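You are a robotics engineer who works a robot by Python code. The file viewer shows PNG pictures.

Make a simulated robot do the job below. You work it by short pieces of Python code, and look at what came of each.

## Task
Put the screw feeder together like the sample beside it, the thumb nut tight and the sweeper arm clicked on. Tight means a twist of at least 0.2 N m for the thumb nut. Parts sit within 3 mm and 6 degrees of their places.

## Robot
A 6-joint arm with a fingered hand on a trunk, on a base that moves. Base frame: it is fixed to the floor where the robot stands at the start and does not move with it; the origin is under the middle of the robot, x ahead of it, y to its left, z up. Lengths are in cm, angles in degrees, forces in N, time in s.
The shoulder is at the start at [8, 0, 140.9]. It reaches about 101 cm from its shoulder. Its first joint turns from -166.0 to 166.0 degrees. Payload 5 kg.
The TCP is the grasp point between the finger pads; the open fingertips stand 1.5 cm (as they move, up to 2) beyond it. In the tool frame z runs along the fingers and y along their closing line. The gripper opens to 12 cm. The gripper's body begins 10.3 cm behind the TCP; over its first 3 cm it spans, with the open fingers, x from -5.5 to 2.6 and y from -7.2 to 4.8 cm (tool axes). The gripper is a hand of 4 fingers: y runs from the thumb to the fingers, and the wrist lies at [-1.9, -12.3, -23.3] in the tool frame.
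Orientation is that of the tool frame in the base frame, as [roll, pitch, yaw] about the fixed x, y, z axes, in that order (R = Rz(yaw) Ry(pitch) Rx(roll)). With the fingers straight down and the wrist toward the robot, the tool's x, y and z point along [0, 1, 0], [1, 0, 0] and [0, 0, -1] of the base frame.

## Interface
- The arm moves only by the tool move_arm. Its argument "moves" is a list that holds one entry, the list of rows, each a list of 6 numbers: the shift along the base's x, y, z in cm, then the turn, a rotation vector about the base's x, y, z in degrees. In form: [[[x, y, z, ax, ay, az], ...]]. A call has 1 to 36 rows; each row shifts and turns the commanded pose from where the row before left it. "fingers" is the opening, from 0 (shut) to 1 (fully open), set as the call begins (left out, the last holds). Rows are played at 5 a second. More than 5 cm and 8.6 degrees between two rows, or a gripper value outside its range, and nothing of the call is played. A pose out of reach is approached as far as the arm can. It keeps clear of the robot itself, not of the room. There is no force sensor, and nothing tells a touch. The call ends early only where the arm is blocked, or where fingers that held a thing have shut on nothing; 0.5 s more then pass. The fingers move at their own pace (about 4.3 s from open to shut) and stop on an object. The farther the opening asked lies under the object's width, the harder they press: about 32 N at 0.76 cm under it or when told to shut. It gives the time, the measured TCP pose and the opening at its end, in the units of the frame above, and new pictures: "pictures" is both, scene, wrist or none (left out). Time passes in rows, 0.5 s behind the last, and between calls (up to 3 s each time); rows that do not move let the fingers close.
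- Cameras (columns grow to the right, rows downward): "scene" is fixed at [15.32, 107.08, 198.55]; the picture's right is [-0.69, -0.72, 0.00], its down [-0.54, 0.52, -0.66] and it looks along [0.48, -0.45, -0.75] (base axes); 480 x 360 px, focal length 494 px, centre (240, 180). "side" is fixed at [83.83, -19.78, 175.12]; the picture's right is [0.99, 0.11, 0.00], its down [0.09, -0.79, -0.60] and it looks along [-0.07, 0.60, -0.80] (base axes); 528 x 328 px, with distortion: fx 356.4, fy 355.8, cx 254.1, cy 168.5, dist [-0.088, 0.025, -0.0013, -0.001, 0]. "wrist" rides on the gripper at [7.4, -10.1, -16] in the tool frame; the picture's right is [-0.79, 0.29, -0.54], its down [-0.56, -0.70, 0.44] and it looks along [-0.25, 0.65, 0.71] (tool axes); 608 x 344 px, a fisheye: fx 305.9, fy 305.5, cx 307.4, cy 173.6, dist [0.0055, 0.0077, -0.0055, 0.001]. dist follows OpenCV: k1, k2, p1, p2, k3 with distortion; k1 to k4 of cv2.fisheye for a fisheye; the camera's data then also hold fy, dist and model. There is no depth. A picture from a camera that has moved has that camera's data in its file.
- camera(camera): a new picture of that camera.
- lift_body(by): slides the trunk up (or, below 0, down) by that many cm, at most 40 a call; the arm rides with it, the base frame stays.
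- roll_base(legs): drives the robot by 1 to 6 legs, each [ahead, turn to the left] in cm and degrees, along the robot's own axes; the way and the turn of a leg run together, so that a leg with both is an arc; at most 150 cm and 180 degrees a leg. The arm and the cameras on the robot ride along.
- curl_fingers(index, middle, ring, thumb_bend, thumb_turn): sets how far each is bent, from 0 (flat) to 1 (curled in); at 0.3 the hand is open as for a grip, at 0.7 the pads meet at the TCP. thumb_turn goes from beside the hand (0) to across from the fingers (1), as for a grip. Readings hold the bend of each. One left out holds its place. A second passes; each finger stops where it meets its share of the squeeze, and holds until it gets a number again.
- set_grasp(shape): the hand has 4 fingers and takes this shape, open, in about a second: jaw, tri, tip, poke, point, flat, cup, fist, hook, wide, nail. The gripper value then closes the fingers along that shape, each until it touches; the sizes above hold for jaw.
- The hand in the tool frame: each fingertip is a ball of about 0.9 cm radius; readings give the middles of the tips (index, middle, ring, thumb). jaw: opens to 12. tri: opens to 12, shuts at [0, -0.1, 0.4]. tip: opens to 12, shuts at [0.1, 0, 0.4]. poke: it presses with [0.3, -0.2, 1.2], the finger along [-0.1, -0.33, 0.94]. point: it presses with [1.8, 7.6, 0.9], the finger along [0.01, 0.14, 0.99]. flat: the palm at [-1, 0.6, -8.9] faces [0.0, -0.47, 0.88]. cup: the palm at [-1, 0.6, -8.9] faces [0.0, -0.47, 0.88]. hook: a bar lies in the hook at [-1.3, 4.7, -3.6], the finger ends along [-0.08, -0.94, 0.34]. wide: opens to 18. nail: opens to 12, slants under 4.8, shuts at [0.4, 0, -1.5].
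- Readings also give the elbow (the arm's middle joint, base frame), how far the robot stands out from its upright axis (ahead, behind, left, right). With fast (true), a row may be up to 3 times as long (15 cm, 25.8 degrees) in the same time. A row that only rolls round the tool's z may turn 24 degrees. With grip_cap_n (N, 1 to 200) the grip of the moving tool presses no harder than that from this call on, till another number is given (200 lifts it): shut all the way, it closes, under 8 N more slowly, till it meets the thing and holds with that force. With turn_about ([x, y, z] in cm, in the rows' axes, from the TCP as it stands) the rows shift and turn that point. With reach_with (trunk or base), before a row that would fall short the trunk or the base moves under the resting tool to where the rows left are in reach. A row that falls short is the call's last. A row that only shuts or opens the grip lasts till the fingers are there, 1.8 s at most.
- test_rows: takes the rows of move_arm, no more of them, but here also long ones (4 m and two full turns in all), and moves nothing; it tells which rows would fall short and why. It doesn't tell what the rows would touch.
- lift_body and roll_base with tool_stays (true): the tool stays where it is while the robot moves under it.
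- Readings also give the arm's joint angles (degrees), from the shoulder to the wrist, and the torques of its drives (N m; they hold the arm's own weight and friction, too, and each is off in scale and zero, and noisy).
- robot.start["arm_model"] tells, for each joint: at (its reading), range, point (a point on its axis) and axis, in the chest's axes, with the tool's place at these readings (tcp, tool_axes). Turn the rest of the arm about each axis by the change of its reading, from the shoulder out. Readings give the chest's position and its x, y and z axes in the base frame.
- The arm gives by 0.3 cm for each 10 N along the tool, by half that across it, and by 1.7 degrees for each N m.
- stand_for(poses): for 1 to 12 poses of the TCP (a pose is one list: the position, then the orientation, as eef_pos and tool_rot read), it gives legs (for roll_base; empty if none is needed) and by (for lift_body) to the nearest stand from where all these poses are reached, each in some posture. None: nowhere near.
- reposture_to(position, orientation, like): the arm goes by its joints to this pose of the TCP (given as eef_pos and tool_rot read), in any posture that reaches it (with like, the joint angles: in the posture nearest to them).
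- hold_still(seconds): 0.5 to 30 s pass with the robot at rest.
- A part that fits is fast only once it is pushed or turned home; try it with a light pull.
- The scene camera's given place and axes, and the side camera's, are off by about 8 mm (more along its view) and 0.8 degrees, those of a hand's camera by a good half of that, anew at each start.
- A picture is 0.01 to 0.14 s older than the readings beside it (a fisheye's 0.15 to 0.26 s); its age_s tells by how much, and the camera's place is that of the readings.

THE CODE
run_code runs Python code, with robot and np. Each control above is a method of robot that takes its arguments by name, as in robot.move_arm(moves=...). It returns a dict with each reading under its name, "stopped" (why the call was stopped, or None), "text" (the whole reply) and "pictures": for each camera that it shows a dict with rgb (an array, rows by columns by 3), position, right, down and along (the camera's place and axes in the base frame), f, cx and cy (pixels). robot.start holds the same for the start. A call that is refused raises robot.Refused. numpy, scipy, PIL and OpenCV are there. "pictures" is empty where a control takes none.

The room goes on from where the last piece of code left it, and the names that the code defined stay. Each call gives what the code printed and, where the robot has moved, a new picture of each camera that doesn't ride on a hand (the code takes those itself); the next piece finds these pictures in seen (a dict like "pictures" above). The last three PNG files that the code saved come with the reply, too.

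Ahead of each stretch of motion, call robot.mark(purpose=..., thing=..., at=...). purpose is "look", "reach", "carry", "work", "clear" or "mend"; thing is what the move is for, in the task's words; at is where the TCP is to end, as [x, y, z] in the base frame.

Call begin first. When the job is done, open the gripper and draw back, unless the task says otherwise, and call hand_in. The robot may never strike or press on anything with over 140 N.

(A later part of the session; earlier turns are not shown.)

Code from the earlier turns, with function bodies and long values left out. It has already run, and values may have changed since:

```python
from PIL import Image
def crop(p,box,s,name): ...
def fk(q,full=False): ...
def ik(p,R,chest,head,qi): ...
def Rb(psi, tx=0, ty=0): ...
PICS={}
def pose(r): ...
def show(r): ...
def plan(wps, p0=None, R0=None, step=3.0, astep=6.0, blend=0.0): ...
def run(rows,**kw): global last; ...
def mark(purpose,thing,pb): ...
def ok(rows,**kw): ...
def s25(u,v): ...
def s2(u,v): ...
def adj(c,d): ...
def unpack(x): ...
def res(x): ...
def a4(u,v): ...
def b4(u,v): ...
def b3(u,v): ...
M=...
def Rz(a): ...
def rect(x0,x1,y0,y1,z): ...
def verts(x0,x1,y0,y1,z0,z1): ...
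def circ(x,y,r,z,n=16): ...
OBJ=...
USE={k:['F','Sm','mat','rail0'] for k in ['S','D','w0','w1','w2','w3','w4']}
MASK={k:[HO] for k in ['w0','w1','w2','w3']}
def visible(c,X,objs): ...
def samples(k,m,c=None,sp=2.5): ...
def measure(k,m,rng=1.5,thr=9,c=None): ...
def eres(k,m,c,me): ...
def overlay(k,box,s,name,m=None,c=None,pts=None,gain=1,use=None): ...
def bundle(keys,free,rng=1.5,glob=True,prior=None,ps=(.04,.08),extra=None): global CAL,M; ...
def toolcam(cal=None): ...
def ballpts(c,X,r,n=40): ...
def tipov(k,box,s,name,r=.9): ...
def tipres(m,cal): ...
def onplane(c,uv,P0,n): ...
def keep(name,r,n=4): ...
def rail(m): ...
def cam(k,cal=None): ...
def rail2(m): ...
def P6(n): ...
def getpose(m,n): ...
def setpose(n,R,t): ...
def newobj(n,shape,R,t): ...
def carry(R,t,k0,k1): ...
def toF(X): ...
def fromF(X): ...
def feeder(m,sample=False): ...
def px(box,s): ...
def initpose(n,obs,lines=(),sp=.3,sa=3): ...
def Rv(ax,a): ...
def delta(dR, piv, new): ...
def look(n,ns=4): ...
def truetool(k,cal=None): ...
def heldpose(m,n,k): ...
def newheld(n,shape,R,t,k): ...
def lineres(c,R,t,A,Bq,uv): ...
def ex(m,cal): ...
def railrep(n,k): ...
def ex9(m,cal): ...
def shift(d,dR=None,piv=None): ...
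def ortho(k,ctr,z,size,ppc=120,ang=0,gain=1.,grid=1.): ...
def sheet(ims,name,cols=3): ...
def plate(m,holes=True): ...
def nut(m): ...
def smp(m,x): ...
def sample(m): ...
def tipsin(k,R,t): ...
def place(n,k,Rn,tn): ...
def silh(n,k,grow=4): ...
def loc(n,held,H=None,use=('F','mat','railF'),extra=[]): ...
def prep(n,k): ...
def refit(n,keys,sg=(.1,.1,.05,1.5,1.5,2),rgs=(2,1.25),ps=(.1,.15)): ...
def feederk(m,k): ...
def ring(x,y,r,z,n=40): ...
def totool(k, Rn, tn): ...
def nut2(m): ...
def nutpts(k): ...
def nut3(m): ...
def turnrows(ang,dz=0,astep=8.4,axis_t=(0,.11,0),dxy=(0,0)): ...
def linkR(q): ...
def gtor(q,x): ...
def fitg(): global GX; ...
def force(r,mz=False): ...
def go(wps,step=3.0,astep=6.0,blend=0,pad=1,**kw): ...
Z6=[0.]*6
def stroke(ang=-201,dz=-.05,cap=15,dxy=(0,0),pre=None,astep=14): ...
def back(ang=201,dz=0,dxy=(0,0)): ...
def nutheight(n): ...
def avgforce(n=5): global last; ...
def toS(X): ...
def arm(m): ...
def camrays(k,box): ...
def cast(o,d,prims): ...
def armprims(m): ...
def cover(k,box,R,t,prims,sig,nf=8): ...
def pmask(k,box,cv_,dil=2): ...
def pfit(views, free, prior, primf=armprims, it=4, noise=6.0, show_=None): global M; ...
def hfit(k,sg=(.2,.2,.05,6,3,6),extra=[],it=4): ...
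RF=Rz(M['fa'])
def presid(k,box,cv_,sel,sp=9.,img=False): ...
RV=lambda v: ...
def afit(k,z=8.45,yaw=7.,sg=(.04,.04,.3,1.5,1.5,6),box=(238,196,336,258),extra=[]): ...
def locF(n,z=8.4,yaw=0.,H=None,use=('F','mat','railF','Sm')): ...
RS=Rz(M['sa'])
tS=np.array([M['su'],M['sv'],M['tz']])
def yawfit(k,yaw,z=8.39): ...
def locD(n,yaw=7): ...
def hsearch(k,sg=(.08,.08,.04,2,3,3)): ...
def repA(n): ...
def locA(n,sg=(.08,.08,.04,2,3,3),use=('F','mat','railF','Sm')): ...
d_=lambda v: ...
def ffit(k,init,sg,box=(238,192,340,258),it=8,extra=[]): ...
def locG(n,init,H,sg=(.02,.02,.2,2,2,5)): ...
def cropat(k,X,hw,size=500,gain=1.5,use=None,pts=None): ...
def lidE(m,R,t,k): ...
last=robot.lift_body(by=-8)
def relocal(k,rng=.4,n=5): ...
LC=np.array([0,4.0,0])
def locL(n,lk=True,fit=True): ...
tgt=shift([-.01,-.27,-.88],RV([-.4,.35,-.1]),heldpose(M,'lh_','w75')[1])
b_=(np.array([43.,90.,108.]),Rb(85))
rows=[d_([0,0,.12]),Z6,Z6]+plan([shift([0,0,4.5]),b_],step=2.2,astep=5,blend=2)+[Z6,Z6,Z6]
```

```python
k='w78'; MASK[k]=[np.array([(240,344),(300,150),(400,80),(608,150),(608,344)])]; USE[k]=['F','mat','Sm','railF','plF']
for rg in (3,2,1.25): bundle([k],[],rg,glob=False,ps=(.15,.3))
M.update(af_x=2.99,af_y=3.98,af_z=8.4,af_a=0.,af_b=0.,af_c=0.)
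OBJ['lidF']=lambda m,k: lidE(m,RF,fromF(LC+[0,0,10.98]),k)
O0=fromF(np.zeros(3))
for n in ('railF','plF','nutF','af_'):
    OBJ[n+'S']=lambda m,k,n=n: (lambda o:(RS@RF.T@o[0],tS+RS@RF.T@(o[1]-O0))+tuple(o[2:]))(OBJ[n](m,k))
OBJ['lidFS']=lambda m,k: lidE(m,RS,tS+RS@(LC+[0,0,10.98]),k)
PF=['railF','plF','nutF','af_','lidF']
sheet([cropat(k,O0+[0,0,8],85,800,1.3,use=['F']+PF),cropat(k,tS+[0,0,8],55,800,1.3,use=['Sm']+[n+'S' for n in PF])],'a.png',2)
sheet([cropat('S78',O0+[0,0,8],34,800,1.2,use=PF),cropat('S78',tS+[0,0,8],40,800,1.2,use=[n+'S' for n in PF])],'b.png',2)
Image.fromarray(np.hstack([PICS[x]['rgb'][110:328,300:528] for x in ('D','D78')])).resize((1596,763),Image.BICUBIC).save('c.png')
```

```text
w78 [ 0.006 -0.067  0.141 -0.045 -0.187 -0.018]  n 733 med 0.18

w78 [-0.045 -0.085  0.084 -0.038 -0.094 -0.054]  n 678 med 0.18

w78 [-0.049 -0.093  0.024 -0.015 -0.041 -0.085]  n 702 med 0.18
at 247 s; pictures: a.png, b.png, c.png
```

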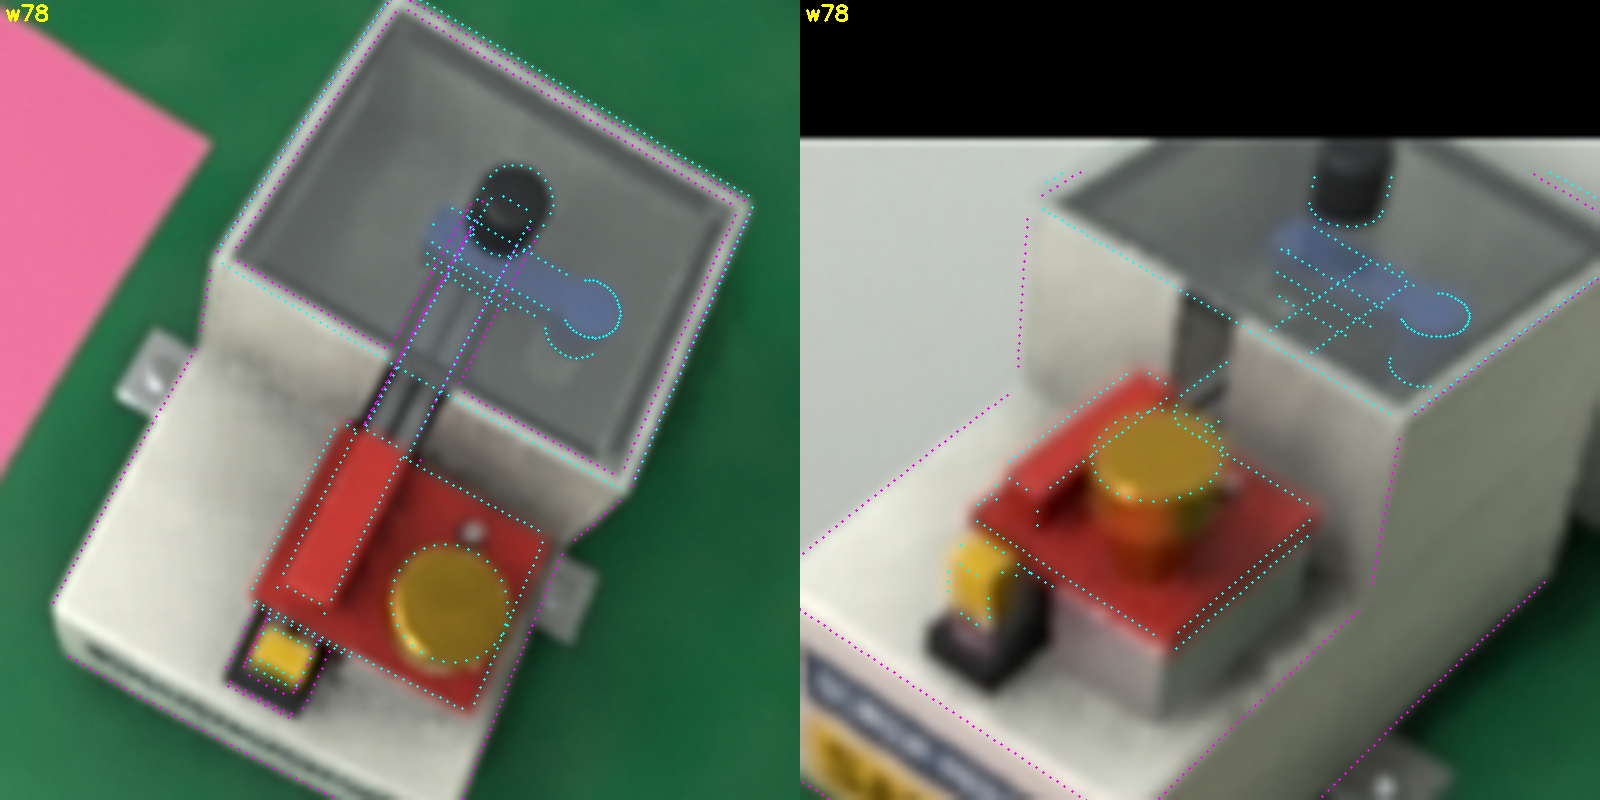

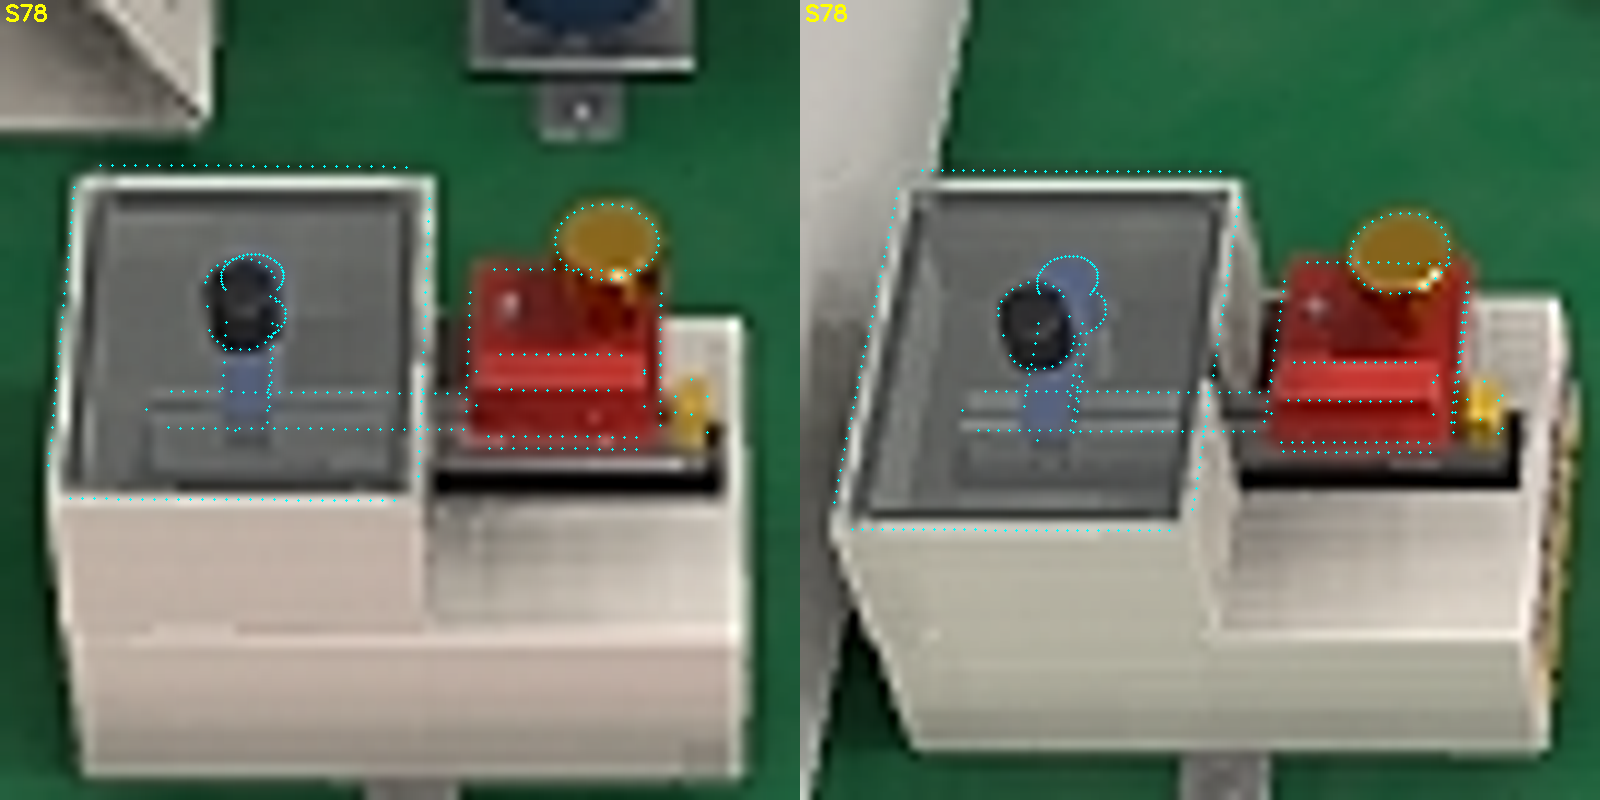

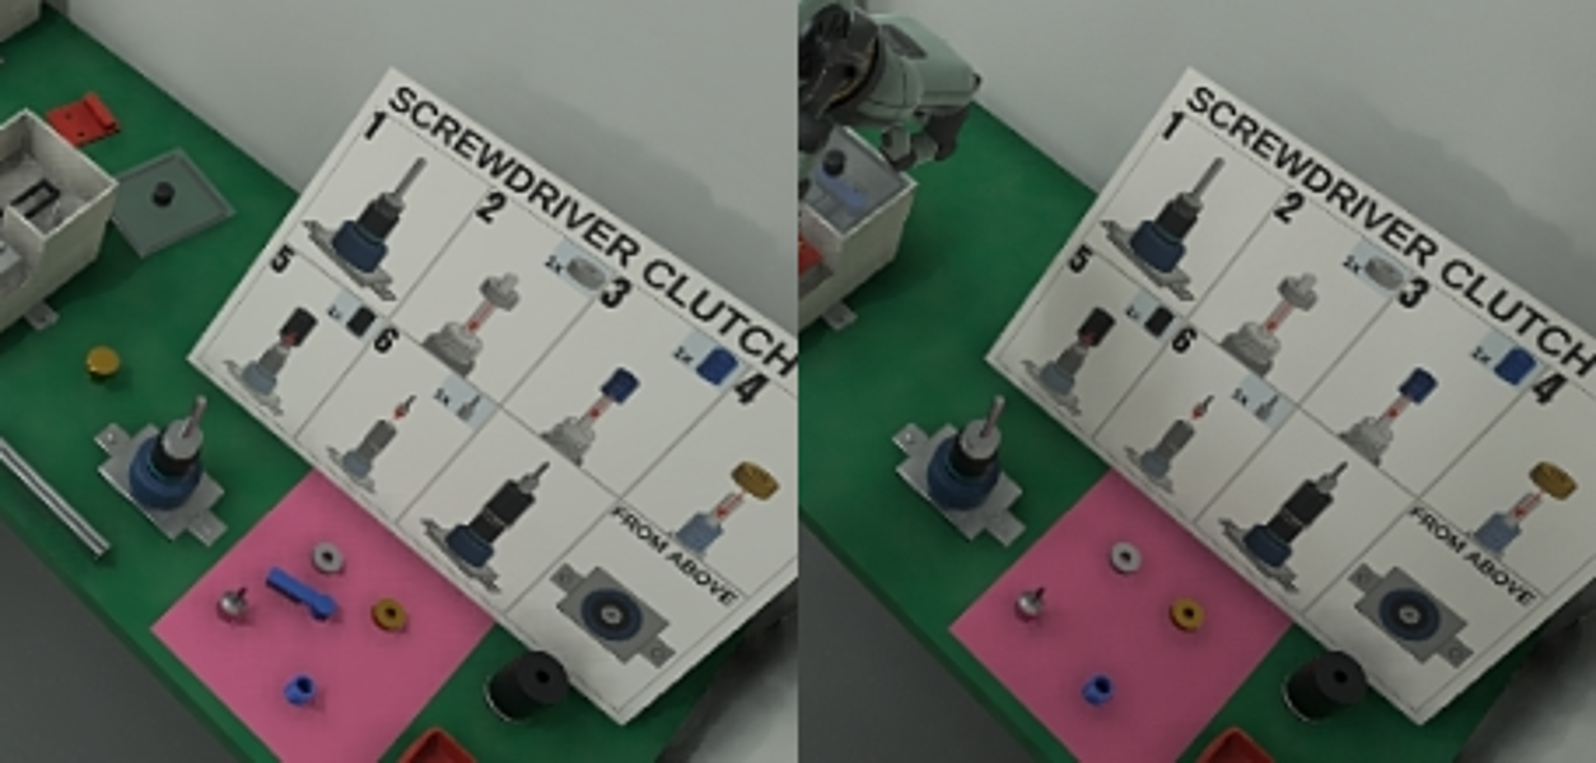

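Request:
hand_in()

```text
Handed in.
```

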